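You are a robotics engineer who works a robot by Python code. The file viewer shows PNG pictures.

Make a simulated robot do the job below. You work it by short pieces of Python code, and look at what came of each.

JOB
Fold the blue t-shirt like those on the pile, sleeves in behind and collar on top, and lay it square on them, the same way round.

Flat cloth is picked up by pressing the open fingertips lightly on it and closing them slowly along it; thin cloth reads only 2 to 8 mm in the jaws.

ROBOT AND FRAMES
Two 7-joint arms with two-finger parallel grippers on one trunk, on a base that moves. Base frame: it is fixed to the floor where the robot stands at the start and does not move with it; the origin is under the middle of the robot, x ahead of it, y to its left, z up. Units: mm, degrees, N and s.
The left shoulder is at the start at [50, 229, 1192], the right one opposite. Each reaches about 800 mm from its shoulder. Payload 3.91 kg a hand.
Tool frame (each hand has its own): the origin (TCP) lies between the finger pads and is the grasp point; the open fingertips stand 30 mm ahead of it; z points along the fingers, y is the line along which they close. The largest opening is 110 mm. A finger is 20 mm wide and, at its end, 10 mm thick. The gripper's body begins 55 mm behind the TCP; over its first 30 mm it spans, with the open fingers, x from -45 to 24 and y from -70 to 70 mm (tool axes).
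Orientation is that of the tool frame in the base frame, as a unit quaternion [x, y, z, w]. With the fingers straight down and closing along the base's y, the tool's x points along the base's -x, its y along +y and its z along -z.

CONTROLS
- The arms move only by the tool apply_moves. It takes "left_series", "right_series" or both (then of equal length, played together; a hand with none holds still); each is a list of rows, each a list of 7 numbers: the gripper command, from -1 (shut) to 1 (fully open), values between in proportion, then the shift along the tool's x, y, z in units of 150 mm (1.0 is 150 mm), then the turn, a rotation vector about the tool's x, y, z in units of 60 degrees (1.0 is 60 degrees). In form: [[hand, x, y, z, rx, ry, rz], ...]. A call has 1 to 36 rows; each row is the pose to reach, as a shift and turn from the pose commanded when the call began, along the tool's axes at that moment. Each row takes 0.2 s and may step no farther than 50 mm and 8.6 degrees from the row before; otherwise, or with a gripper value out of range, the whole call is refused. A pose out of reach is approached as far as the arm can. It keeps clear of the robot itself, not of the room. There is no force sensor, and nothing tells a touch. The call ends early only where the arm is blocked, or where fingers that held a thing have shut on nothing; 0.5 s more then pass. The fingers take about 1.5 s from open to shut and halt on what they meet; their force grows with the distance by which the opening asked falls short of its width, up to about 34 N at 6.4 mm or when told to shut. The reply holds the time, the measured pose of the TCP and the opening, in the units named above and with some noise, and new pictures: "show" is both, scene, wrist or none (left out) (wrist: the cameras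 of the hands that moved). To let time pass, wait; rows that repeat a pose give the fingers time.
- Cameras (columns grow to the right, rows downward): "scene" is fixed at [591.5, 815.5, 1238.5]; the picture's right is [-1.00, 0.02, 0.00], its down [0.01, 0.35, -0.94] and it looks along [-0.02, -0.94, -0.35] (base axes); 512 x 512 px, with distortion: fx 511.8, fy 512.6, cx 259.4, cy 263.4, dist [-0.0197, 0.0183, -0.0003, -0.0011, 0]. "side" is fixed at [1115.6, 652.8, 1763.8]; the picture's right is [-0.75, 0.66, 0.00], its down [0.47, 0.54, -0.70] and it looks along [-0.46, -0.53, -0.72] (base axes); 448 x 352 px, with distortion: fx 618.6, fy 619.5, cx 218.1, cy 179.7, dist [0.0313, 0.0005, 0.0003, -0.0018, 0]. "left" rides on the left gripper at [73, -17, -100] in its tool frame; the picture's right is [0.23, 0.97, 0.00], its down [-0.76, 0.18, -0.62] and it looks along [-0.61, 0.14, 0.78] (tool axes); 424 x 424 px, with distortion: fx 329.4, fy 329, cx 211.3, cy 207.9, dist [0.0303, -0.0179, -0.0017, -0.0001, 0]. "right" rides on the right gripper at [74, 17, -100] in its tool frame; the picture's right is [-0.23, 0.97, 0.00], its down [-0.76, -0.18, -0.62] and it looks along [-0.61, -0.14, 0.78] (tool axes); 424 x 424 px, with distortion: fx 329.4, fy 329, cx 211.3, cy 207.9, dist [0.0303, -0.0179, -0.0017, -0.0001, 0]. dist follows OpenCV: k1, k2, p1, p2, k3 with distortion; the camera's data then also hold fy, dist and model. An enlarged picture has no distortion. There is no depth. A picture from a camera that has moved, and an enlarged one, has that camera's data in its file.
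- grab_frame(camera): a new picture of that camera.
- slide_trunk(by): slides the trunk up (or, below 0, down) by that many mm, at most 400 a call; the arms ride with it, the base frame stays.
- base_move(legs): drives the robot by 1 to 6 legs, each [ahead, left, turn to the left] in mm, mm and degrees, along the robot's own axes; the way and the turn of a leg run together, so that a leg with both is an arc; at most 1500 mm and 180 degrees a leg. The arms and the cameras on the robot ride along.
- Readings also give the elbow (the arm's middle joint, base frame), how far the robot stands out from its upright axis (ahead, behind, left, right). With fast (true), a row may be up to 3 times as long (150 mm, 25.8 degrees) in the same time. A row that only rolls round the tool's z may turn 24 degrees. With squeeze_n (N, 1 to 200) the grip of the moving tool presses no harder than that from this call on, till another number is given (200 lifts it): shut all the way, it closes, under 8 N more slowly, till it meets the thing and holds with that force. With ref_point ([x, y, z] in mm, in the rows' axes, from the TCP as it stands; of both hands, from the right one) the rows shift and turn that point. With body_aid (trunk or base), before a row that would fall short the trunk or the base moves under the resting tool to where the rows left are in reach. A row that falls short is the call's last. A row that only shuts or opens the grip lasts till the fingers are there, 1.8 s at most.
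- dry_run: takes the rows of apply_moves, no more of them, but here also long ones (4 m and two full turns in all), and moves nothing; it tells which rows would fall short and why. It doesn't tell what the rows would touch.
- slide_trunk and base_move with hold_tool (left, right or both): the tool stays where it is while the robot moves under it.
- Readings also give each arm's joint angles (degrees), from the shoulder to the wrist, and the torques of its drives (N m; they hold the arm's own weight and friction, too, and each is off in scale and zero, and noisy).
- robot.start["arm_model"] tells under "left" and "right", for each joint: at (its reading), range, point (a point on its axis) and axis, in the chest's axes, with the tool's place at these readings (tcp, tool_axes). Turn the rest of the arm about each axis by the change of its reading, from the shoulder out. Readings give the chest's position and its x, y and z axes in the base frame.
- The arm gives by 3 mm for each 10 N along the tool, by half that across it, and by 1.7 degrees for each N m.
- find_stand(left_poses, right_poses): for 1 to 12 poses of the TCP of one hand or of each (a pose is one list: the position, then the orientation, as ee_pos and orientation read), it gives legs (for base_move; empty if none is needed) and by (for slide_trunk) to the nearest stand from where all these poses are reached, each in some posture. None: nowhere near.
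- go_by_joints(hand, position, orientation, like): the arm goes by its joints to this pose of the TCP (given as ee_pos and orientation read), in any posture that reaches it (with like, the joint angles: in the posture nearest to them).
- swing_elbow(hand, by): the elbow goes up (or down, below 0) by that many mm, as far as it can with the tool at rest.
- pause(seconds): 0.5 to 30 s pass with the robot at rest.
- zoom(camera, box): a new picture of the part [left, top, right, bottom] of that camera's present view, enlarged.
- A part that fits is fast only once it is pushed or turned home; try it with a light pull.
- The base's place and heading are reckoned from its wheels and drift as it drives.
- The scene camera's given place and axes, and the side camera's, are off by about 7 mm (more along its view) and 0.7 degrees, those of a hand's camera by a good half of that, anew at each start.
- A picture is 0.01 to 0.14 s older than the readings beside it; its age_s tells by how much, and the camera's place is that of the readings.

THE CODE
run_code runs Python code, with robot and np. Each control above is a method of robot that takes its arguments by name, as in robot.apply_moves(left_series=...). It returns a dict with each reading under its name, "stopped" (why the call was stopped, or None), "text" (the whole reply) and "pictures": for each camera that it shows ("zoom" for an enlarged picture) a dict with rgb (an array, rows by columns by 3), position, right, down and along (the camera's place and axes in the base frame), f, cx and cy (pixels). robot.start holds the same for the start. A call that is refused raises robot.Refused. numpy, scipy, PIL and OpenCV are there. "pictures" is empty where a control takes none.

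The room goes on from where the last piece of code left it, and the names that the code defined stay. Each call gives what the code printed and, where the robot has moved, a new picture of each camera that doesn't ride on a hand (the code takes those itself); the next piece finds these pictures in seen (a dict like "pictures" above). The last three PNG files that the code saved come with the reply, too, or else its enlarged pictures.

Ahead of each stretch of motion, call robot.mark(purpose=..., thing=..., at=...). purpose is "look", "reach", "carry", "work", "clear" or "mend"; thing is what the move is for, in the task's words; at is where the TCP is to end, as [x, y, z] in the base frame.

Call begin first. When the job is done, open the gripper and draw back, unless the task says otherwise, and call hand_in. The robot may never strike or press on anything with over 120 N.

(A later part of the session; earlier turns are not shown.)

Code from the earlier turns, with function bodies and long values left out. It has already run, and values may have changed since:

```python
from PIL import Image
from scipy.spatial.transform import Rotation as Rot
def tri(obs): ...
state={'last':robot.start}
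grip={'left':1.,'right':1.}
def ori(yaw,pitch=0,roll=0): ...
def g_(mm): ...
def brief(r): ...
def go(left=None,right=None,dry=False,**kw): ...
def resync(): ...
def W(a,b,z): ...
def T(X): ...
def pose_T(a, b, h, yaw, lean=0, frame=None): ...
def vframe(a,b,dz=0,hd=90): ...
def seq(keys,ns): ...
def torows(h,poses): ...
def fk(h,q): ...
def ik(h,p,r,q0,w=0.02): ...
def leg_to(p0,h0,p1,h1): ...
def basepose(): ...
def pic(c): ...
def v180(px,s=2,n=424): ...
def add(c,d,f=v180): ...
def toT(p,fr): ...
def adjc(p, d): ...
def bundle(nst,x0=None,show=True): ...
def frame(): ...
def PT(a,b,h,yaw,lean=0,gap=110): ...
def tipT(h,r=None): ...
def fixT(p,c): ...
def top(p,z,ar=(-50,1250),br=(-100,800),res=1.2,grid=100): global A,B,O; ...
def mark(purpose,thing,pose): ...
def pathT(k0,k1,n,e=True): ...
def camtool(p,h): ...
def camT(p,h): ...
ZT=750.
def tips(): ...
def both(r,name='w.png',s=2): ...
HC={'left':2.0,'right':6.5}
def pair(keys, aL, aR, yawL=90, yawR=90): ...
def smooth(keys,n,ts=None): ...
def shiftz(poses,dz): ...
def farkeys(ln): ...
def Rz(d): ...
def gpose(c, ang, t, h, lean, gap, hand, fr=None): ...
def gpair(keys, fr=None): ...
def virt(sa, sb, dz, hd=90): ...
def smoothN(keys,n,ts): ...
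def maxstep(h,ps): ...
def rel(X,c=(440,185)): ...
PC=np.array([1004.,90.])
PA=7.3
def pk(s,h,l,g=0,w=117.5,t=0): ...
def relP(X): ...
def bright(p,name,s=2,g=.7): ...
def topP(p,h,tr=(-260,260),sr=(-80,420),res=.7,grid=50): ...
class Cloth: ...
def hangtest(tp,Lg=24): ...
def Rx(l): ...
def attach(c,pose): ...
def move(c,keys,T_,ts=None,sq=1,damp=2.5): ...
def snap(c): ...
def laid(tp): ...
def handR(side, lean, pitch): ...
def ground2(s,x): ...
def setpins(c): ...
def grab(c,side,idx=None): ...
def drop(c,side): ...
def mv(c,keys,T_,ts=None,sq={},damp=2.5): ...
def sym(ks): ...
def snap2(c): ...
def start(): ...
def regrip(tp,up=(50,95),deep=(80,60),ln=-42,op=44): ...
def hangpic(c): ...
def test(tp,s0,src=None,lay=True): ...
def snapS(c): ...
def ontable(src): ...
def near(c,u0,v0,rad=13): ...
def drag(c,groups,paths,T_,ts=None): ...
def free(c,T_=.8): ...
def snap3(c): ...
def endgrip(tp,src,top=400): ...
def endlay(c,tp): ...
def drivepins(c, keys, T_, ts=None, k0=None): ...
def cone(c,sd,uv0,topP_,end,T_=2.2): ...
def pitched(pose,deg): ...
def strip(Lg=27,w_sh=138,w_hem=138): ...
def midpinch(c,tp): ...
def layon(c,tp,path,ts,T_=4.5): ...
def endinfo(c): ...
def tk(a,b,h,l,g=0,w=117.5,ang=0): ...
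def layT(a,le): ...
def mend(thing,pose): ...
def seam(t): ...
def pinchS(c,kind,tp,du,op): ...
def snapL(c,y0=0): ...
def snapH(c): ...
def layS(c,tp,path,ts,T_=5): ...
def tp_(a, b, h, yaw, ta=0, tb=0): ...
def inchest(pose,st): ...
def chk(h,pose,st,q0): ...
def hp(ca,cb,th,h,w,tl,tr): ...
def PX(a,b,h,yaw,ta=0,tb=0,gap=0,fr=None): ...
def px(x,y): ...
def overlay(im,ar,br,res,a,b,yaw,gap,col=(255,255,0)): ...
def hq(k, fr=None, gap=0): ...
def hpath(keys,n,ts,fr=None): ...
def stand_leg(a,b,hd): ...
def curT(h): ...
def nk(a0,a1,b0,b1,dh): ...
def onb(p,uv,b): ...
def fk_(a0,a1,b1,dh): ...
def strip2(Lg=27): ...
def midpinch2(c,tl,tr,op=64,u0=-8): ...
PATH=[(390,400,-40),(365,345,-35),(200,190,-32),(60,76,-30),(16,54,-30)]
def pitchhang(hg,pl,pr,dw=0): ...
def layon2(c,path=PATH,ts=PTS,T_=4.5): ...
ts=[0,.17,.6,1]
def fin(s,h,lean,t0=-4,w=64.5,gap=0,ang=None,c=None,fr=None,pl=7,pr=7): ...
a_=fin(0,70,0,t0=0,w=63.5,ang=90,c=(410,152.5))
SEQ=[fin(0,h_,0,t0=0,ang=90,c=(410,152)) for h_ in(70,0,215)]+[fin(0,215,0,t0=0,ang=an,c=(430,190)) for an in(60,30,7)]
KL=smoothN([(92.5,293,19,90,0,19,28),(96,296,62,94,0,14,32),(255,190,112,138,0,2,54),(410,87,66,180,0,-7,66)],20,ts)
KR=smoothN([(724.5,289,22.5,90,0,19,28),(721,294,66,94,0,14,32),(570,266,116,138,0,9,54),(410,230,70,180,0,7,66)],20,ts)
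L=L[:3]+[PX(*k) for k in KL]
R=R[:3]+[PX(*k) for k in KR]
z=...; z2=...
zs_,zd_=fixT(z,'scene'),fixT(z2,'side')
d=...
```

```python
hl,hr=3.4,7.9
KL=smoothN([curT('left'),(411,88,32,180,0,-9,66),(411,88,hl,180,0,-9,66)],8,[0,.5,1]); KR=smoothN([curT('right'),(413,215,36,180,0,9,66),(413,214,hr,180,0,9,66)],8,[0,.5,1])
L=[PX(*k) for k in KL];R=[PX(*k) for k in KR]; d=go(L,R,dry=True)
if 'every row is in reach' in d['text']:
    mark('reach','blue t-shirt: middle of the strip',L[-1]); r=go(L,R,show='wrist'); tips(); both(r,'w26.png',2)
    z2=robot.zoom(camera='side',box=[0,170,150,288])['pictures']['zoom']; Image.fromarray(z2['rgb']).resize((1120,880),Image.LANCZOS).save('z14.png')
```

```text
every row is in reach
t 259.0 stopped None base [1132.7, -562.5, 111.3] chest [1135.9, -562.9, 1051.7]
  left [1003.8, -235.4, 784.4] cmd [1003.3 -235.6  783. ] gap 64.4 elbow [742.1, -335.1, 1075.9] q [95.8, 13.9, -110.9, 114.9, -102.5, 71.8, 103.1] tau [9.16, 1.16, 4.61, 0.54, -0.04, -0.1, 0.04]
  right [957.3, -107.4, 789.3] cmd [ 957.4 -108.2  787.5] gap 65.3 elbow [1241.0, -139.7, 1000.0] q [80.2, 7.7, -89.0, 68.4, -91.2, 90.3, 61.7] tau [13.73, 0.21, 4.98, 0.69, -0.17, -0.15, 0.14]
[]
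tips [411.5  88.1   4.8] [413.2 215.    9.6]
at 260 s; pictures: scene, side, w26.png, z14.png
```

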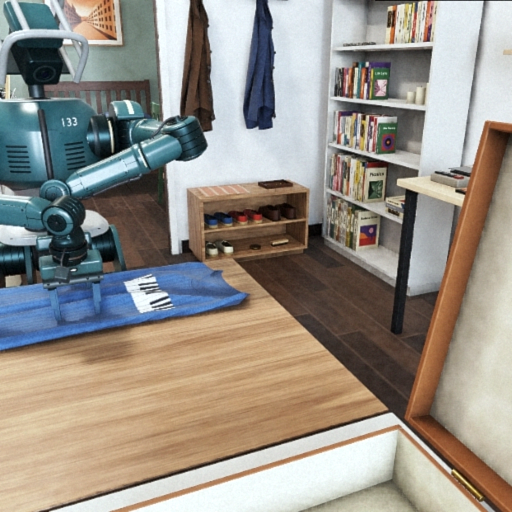

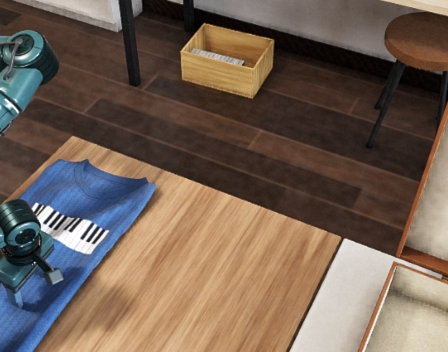

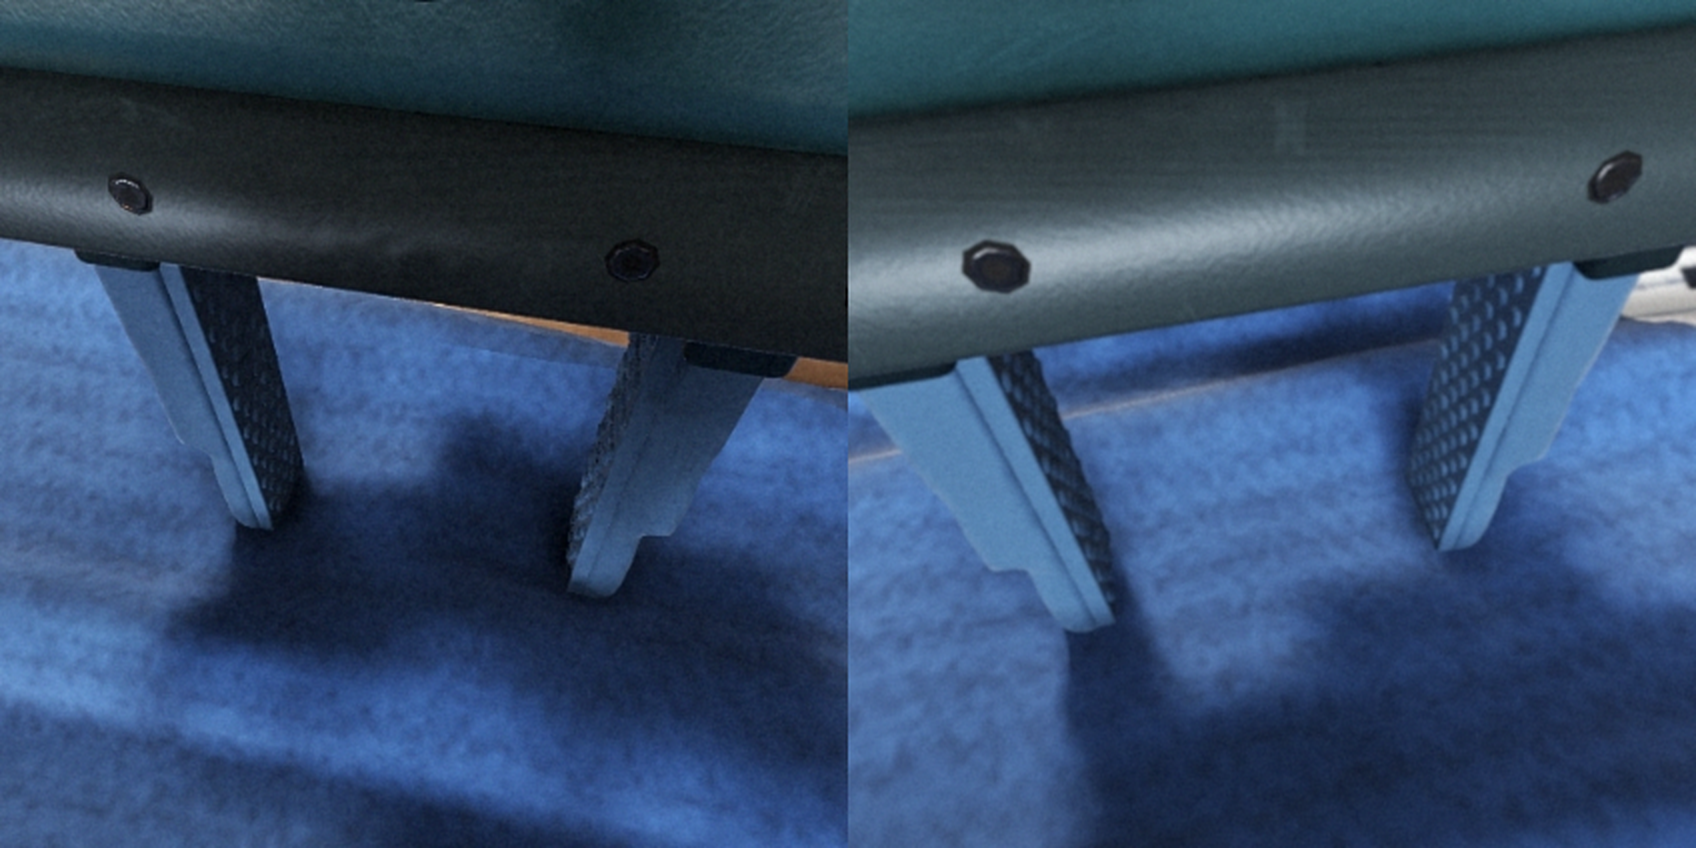

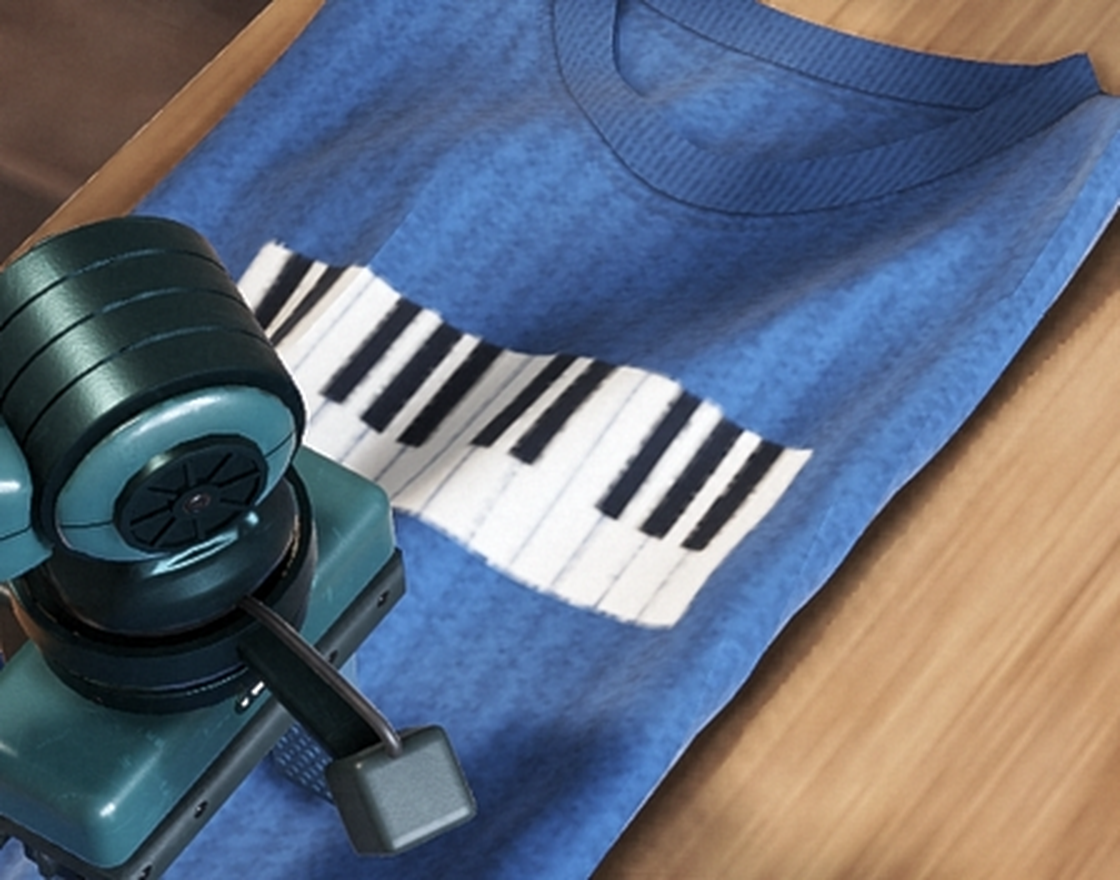

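```python
hl,hr=2.6,7.3
gs=[61,54,47,40,33,26,19,12,0,0]
L=[PX(411+.5*i,88,hl,180,0,-9,g) for i,g in enumerate(gs)]; R=[PX(413+.5*i,214,hr,180,0,9,g) for i,g in enumerate(gs)]
mark('work','blue t-shirt: pinch the half-length line',L[-1]); r=go(L,R,show='wrist'); tips(); both(r,'w27.png',2)
z=robot.zoom(camera='scene',box=[0,190,260,450])['pictures']['zoom']; Image.fromarray(z['rgb']).resize((1100,1100),Image.LANCZOS).save('z15.png')
```

```text
t 264.7 stopped stopped in row 7 (left hand): the held thing left the tool; the commanded pose is now the measured one base [1132.7, -562.5, 111.3] chest [1135.9, -562.5, 1053.2]
  left [1006.2, -234.1, 785.4] cmd [1007.5 -234.   782.2] gap 19.1 elbow [745.0, -333.1, 1079.0] q [96.2, 13.2, -111.3, 114.5, -102.4, 71.3, 103.2] tau [10.89, 0.81, 6.19, 0.08, -0.17, 0.05, 0.02]
  right [959.7, -106.0, 790.0] cmd [ 961.6 -106.6  786.9] gap 19.2 elbow [1240.8, -140.1, 1000.9] q [80.2, 7.8, -89.0, 68.0, -90.8, 90.7, 60.9] tau [14.59, 0.22, 5.73, 0.48, -0.01, -0.13, 0.11]
[]
tips [414.2  88.5   5.8] [416.  215.2  10.4]
at 265 s; pictures: scene, side, w27.png, z15.png
```

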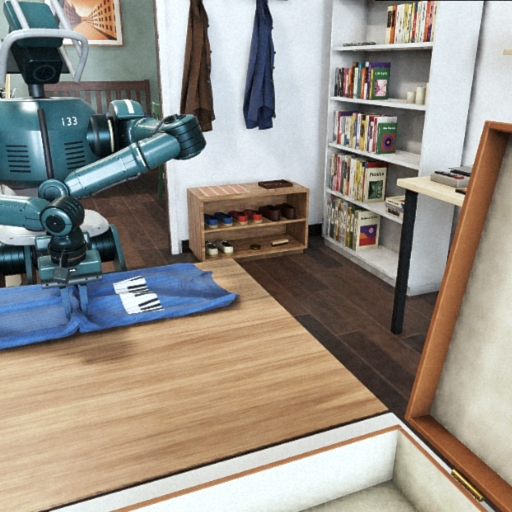

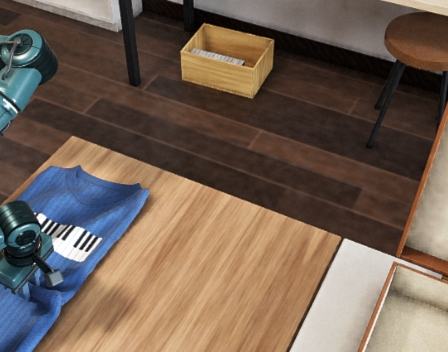

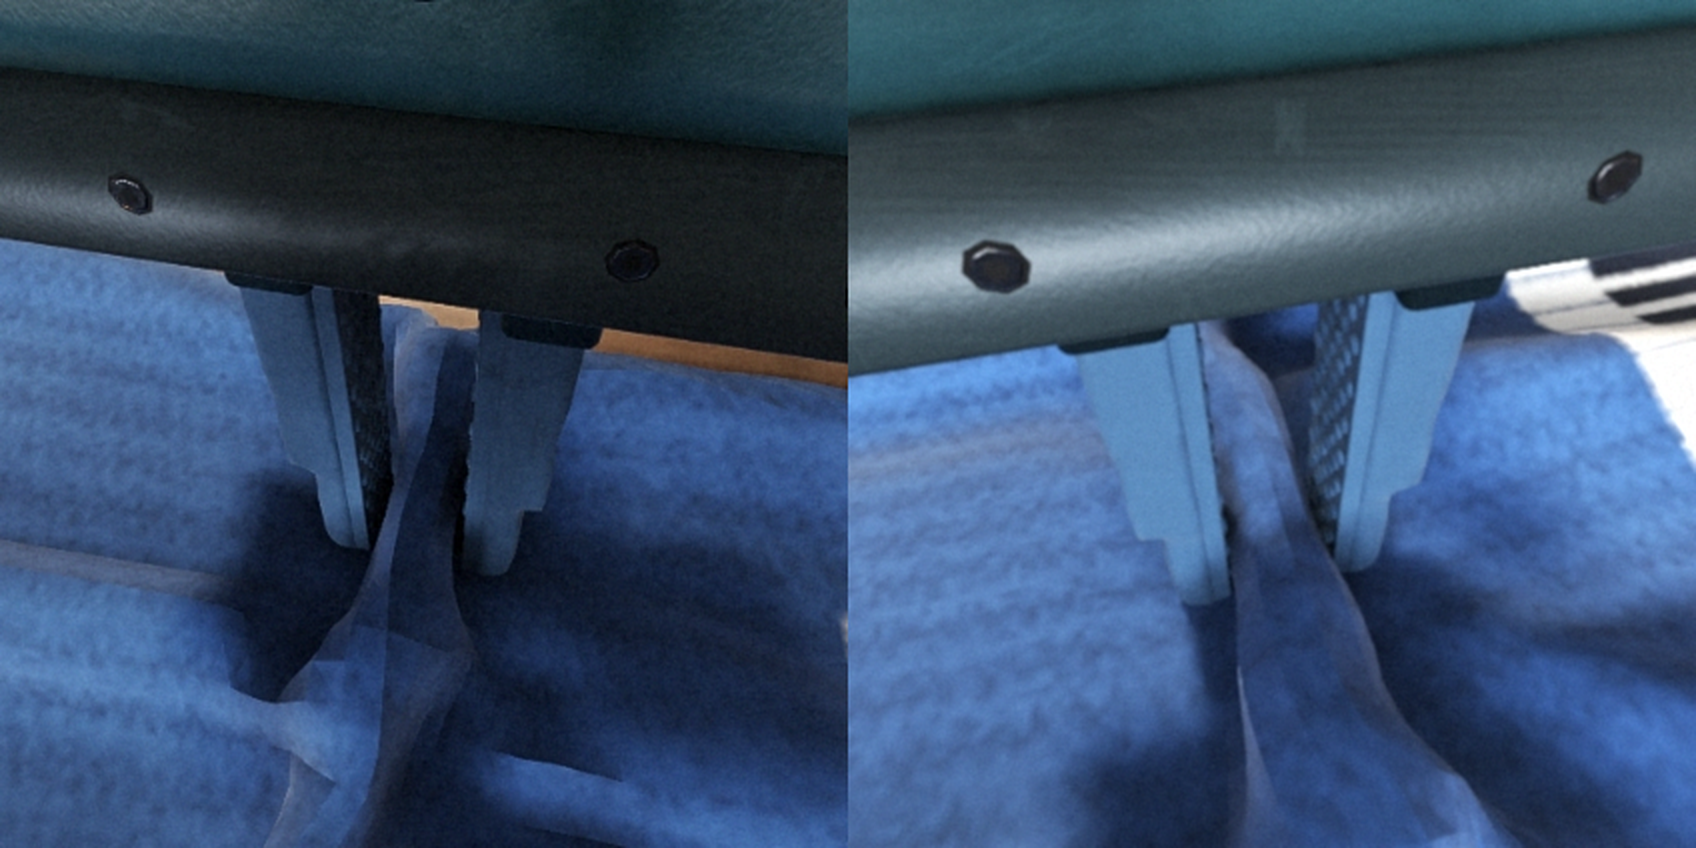

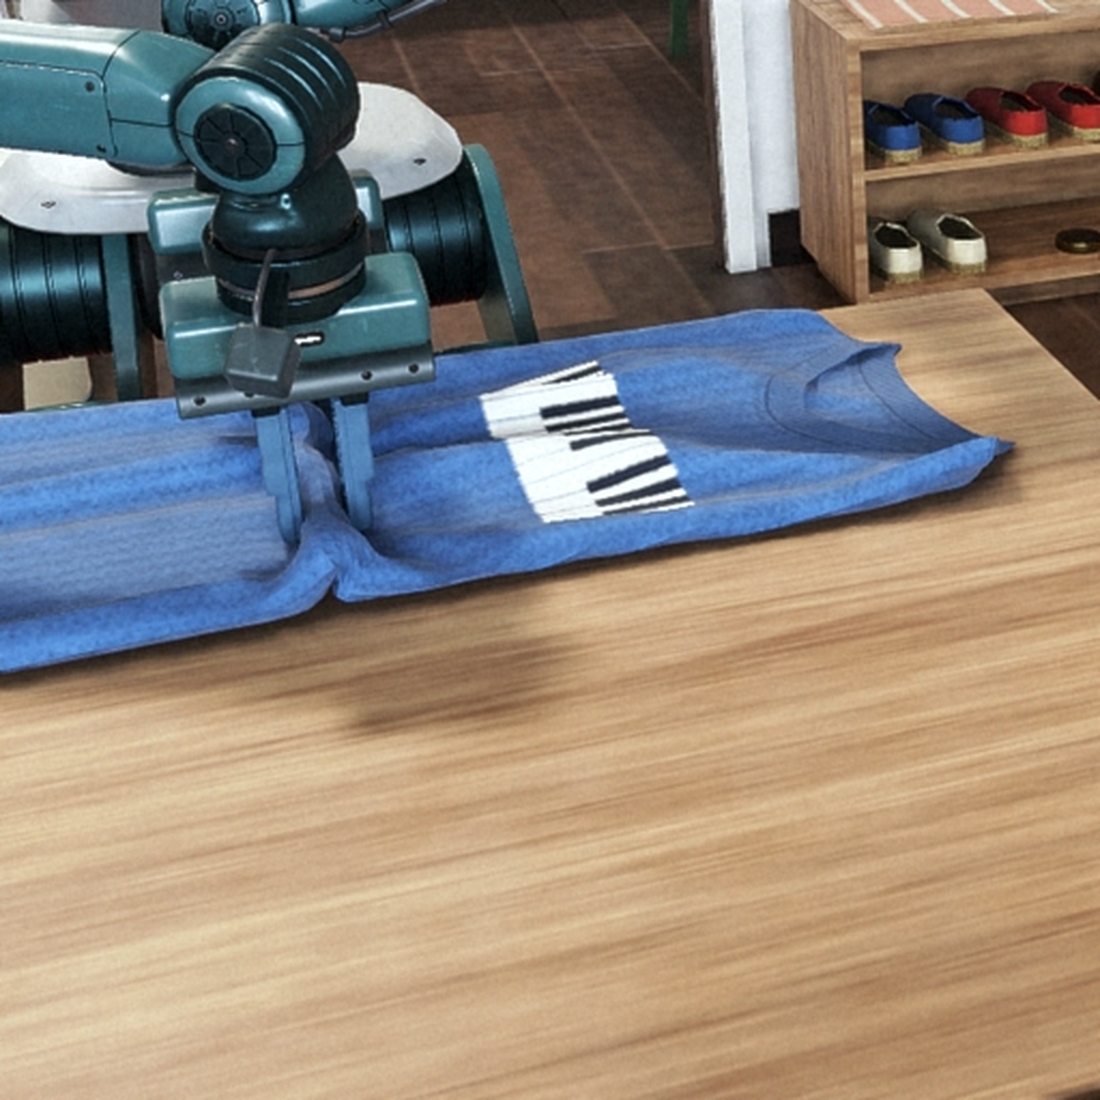

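```python
resync(); grip['left']=grip['right']=g_(19)
L=[PX(414.2,88.3,3.6,180,0,-9,19),PX(414.2,88.3,3.6,180,0,-9,0)]; R=[PX(416,215,8.2,180,0,9,19),PX(416,215,8.2,180,0,9,0)]
mark('work','blue t-shirt: pinch the half-length line',L[-1]); r=go(L,R,show='wrist'); tips(); both(r,'w28.png',2)
```

```text
t 265.7 stopped None base [1132.7, -562.5, 111.3] chest [1136.2, -562.9, 1053.5]
  left [1007.1, -233.2, 784.9] cmd [1006.2 -234.2  783.2] gap 6.5 elbow [744.8, -333.0, 1078.0] q [96.0, 13.1, -111.3, 114.1, -102.1, 71.2, 102.7] tau [9.7, 1.64, 4.7, 0.52, -0.04, 0.33, 0.08]
  right [959.9, -105.9, 789.8] cmd [ 959.9 -106.2  787.8] gap 6.5 elbow [1243.1, -139.9, 1001.0] q [80.0, 8.1, -88.9, 68.5, -91.0, 90.2, 61.0] tau [13.53, -0.24, 4.72, 0.21, -0.12, -0.27, 0.17]
[]
tips [415.4  88.9   5.3] [416.  215.3  10.2]
at 266 s; pictures: scene, side, w28.png
```

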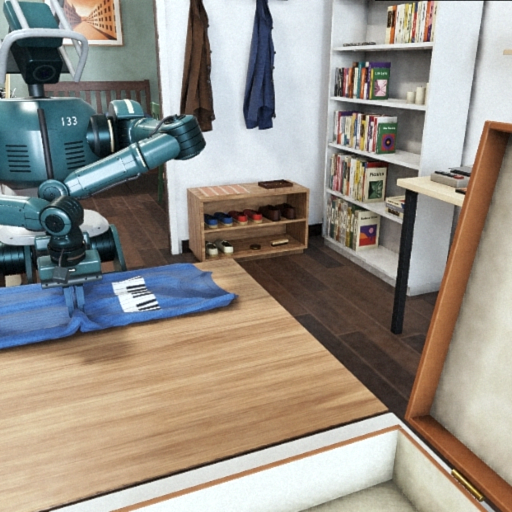

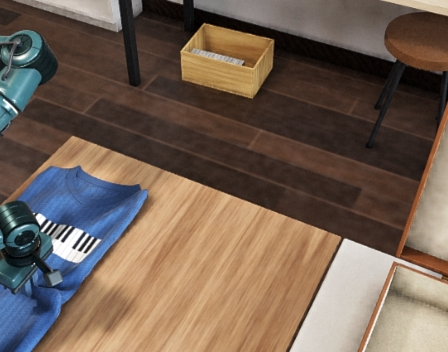

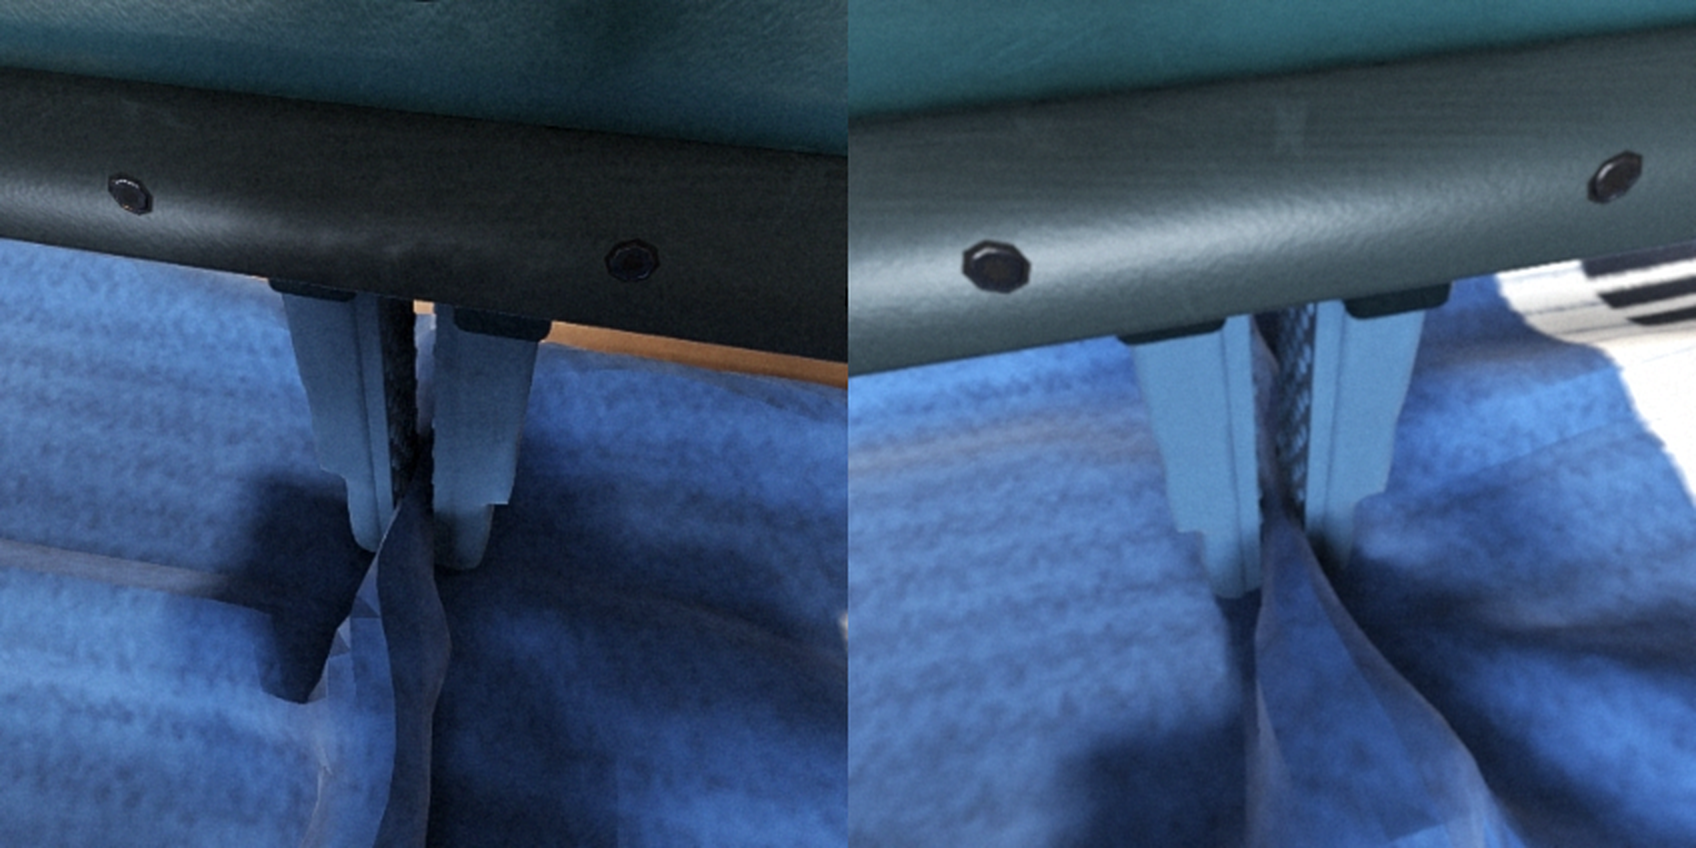

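```python
def fin(s,h,lean,t0=-4,w=63.3,gap=0,ang=None,c=None,fr=None,pl=9,pr=9):
    ang=PA if ang is None else ang; c=(PC if c is None else np.array(c)); o=[]
    for hand,sd,p in(('left',-1,pl),('right',1,pr)):
        ab=c+Rz(ang).apply([t0+sd*w,s,0])[:2]
        rr=Rz(ang)*Rot.from_euler('x',-lean,degrees=True)*Rot.from_euler('y',sd*p,degrees=True)*ori(180)
        tip=np.array([ab[0],ab[1],ZT+h+HC[hand]]); Of,fa=fr if fr is not None else frame()
        o.append((np.array([Of[0],Of[1],(Of[2]-ZT) if Of[2] else 0])+Rz(fa).apply(tip-30*rr.apply([0,0,1])),Rz(fa)*rr,g_(gap)))
    return o
def fpath(keys,n,ts,fr=None,**kw):
    # keys: ca,cb,ang,h,lean,gap
    K=smoothN(keys,n,ts); o=[fin(0,k[3],k[4],t0=0,gap=k[5],ang=k[2],c=k[:2],fr=fr,**kw) for k in K]; return [p[0] for p in o],[p[1] for p in o]
L,R=fpath([(415,151.7,89.5,2,0,0),(415,160,89.5,190,0,0)],13,[0,1]); print(maxstep('left',L),maxstep('right',R)); d=go(L,R,dry=True)
if 'every row is in reach' in d['text']:
    mark('work','blue t-shirt: fold it in half',L[-1]); r=go(L,R,show='wrist'); tips(); both(r,'w29.png',2)
    z=robot.zoom(camera='scene',box=[0,150,230,380])['pictures']['zoom']; z2=robot.zoom(camera='side',box=[0,140,270,352])['pictures']['zoom']
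    Image.fromarray(np.hstack([z['rgb'],np.pad(z2['rgb'],((0,160),(0,0),(0,0)))])).resize((1920,1024),Image.LANCZOS).save('z16.png')
```

```text
(np.float64(18.8), np.float64(0.5)) (np.float64(18.8), np.float64(0.5))
every row is in reach
t 269.4 stopped None base [1132.7, -562.5, 111.3] chest [1135.7, -562.2, 1053.1]
  left [1003.3, -225.1, 970.5] cmd [1003.4 -226.3  971.6] gap 6.5 elbow [736.1, -365.8, 1172.0] q [113.3, 17.2, -92.9, 111.3, -76.7, 86.4, 92.5] tau [11.77, 2.38, 7.46, -1.48, -0.21, 0.09, 0.04]
  right [956.5, -98.2, 975.5] cmd [956.6 -98.6 976.1] gap 6.4 elbow [1233.0, -143.0, 1106.0] q [99.3, 6.1, -83.5, 63.5, -76.7, 105.0, 61.3] tau [15.89, 1.59, 6.51, 0.15, 0.08, -0.04, 0.2]
[]
tips [414.6  97.9 190.9] [415.5 223.6 195.9]
at 270 s; pictures: scene, side, w29.png, z16.png
```

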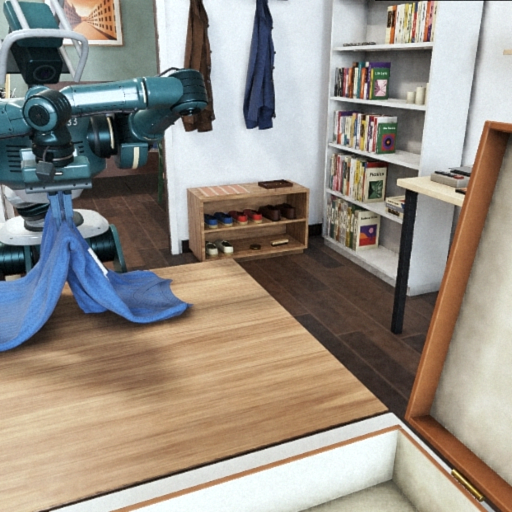

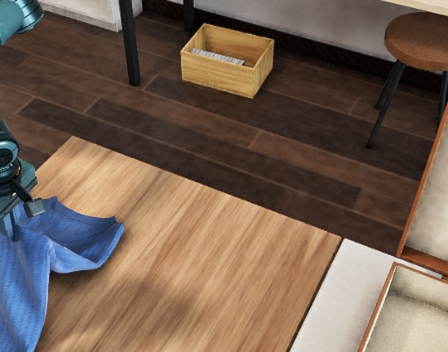

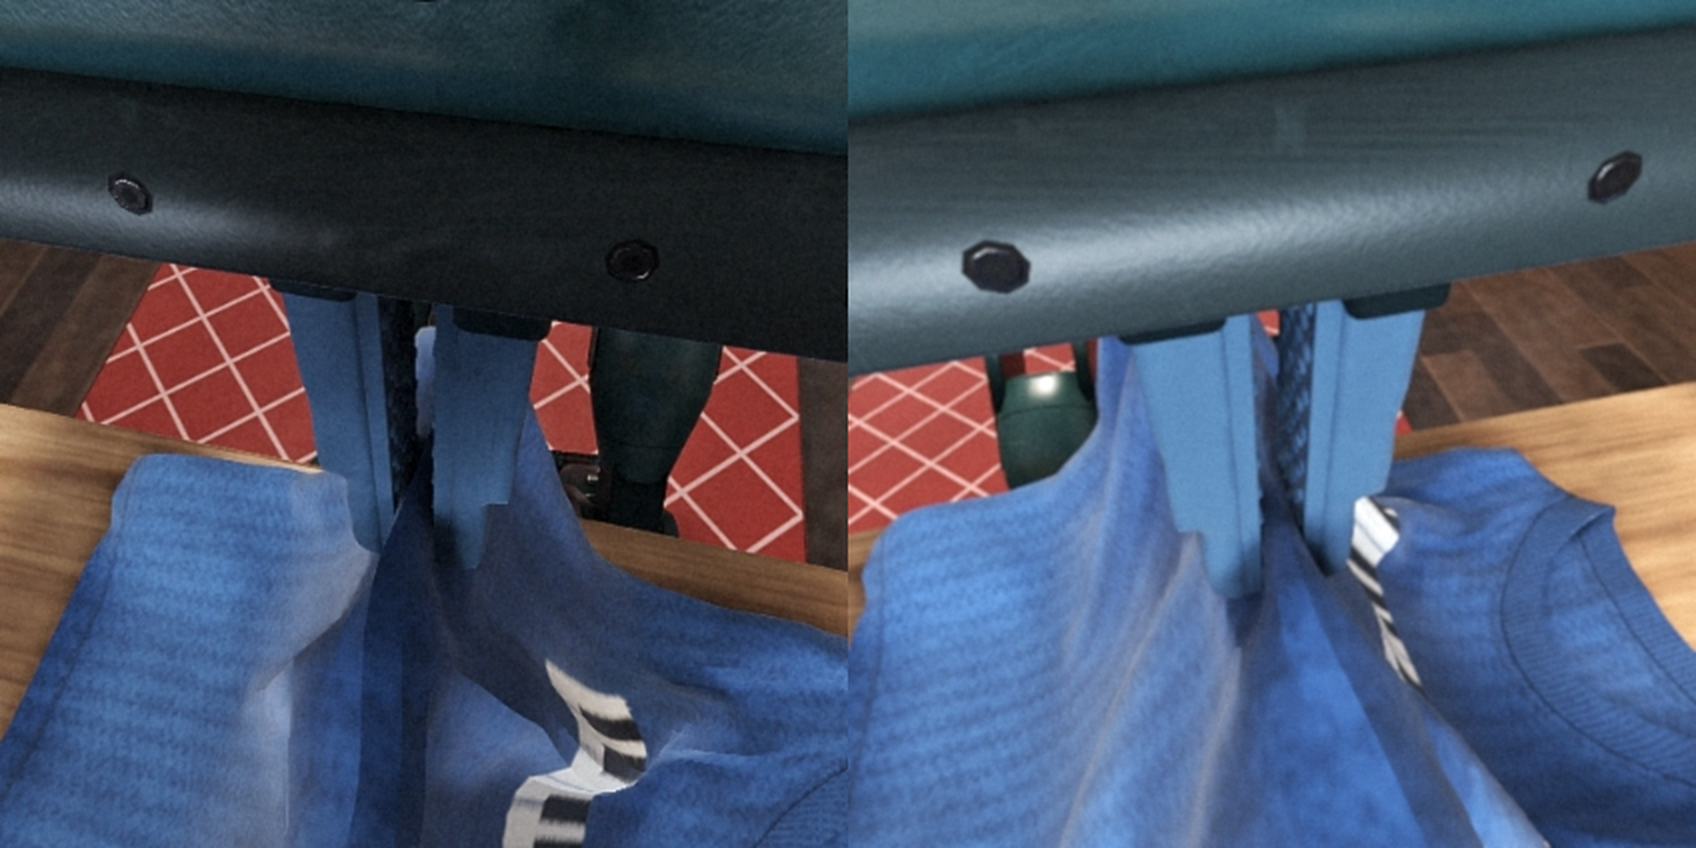

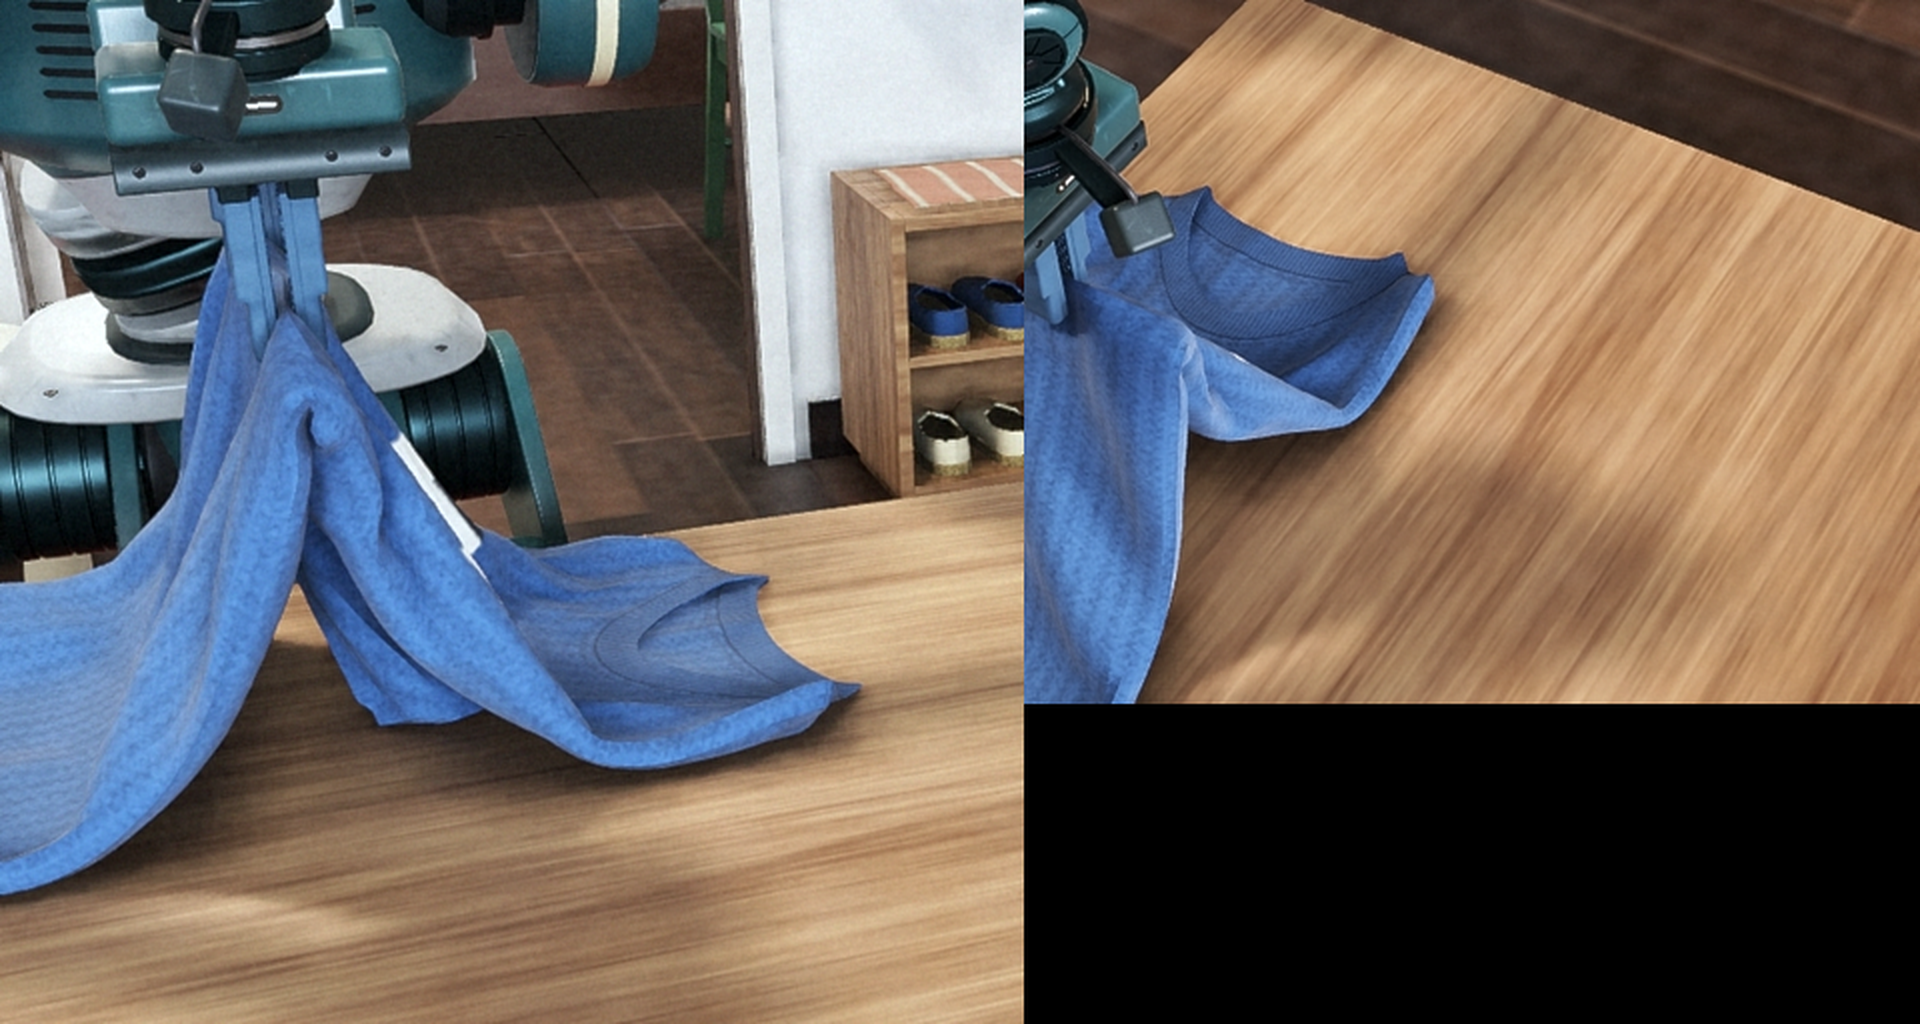

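```python
mark('work','blue t-shirt: fold it in half',fin(0,395,0,t0=0,ang=89.5,c=(415,160))[0])
r=robot.slide_trunk(by=200); state['last']=r; resync(); brief(r); tips()
z0=robot.zoom(camera='scene',box=[0,70,280,350])['pictures']['zoom']
L,R=fpath([(415,160,89.5,389,0,0),(400,195,50,396,-3,0),(380,250,PA,400,-10,0)],20,[0,.5,1]); print(maxstep('left',L),maxstep('right',R)); d=go(L,R,dry=True)
if 'every row is in reach' in d['text']:
    mark('carry','blue t-shirt',L[-1]); r=go(L,R,show='wrist'); tips(); both(r,'w30.png',2)
    z=robot.zoom(camera='scene',box=[0,70,280,350])['pictures']['zoom']
    Image.fromarray(np.hstack([z0['rgb'],z['rgb']])).resize((2048,1024),Image.LANCZOS).save('z17.png')
```

```text
t 272.7 stopped None base [1132.7, -562.4, 111.3] chest [1135.5, -562.0, 1253.2]
  left [1003.3, -224.9, 1169.6] cmd [1003.3 -224.9 1169.6] gap 6.5 elbow [736.0, -366.1, 1373.0] q [113.6, 17.2, -93.2, 111.3, -76.6, 86.1, 92.4] tau [11.64, 1.81, 7.77, -1.99, -0.19, 0.13, 0.04]
  right [956.3, -98.1, 1173.7] cmd [ 956.3  -98.1 1173.7] gap 6.4 elbow [1232.8, -142.1, 1304.0] q [99.0, 6.2, -83.3, 63.6, -77.1, 105.0, 61.4] tau [16.99, 1.4, 6.5, -0.58, 0.18, 0.11, 0.1]
tips [414.6  98.1 390. ] [415.3 223.8 394.1]
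(np.float64(12.5), np.float64(5.4)) (np.float64(4.2), np.float64(5.4))
every row is in reach
t 277.7 stopped None base [1132.7, -562.5, 111.3] chest [1135.5, -562.2, 1252.8]
  left [857.7, -127.1, 1180.8] cmd [ 857.9 -127.  1181.2] gap 6.4 elbow [668.0, -407.0, 1316.0] q [103.3, 32.8, -87.7, 93.5, -83.8, 86.5, -22.4] tau [13.32, 0.39, 8.17, -0.25, -0.22, -0.31, -0.07]
  right [978.8, -63.5, 1186.6] cmd [ 978.   -63.2 1185.7] gap 6.2 elbow [1313.0, -133.0, 1330.9] q [105.4, 20.8, -90.6, 82.2, -79.4, 83.7, 144.2] tau [15.32, 1.37, 7.37, -1.54, -0.04, -0.25, 0.18]
[]
tips [317.2 241.8 401.6] [443.5 257.5 407.4]
at 279 s; pictures: scene, side, w30.png
```

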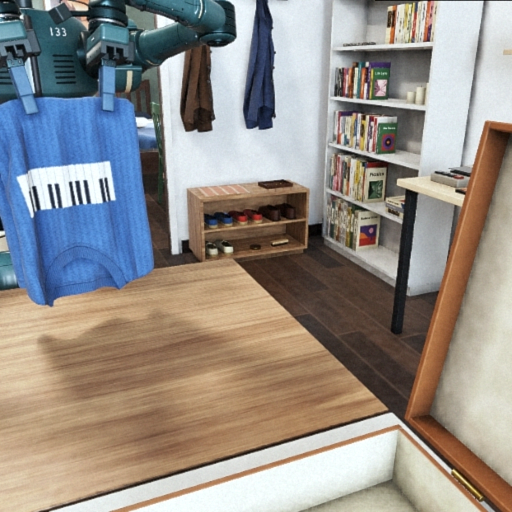

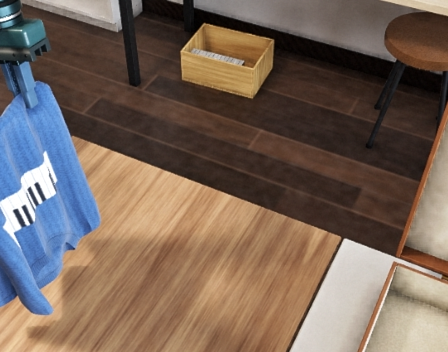

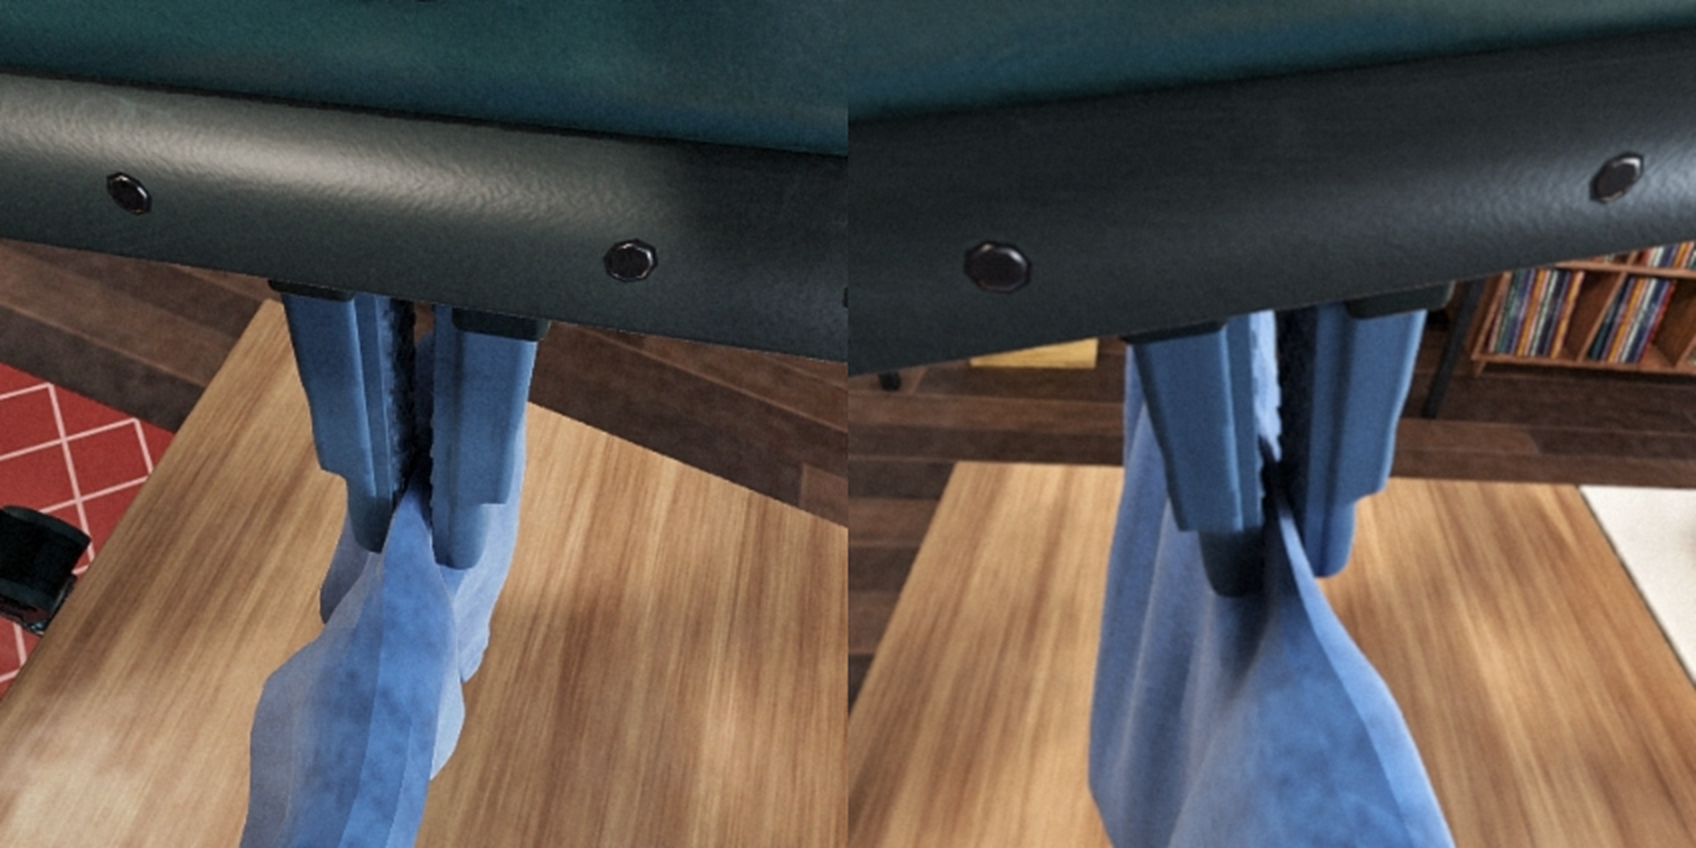

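```python
z=robot.zoom(camera='scene',box=[0,80,240,320])['pictures']['zoom']; z2=robot.zoom(camera='side',box=[0,60,340,327])['pictures']['zoom']
Image.fromarray(np.hstack([z['rgb'],np.pad(z2['rgb'],((0,160),(0,0),(0,0)))])).resize((1920,1024),Image.LANCZOS).save('z18.png')
def front(p,c,ang,off=0,tr=(-220,220),hr=(0,460),res=.55):
    q=dict(p); u_=Rz(ang).apply([1.,0,0]); n_=Rz(ang).apply([0,1.,0]); M=np.array([u_,[0,0,1.],-n_]); o=np.array([c[0],c[1],ZT])+n_*off
    q['position']=M@(np.array(p['position'])-o)
    for k in('right','down','along'): q[k]=M@np.array(p[k])
    return top(q,0,ar=tr,br=hr,res=res,grid=50)
Image.fromarray(np.hstack([front(fixT(z,'scene'),(376,245),PA,10),front(fixT(z2,'side'),(376,245),PA,10)])).save('f1.png')
Image.fromarray(z0['rgb']).resize((900,900),Image.LANCZOS).save('z19.png')
```

```text
at 279 s; pictures: z18.png, f1.png, z19.png
```

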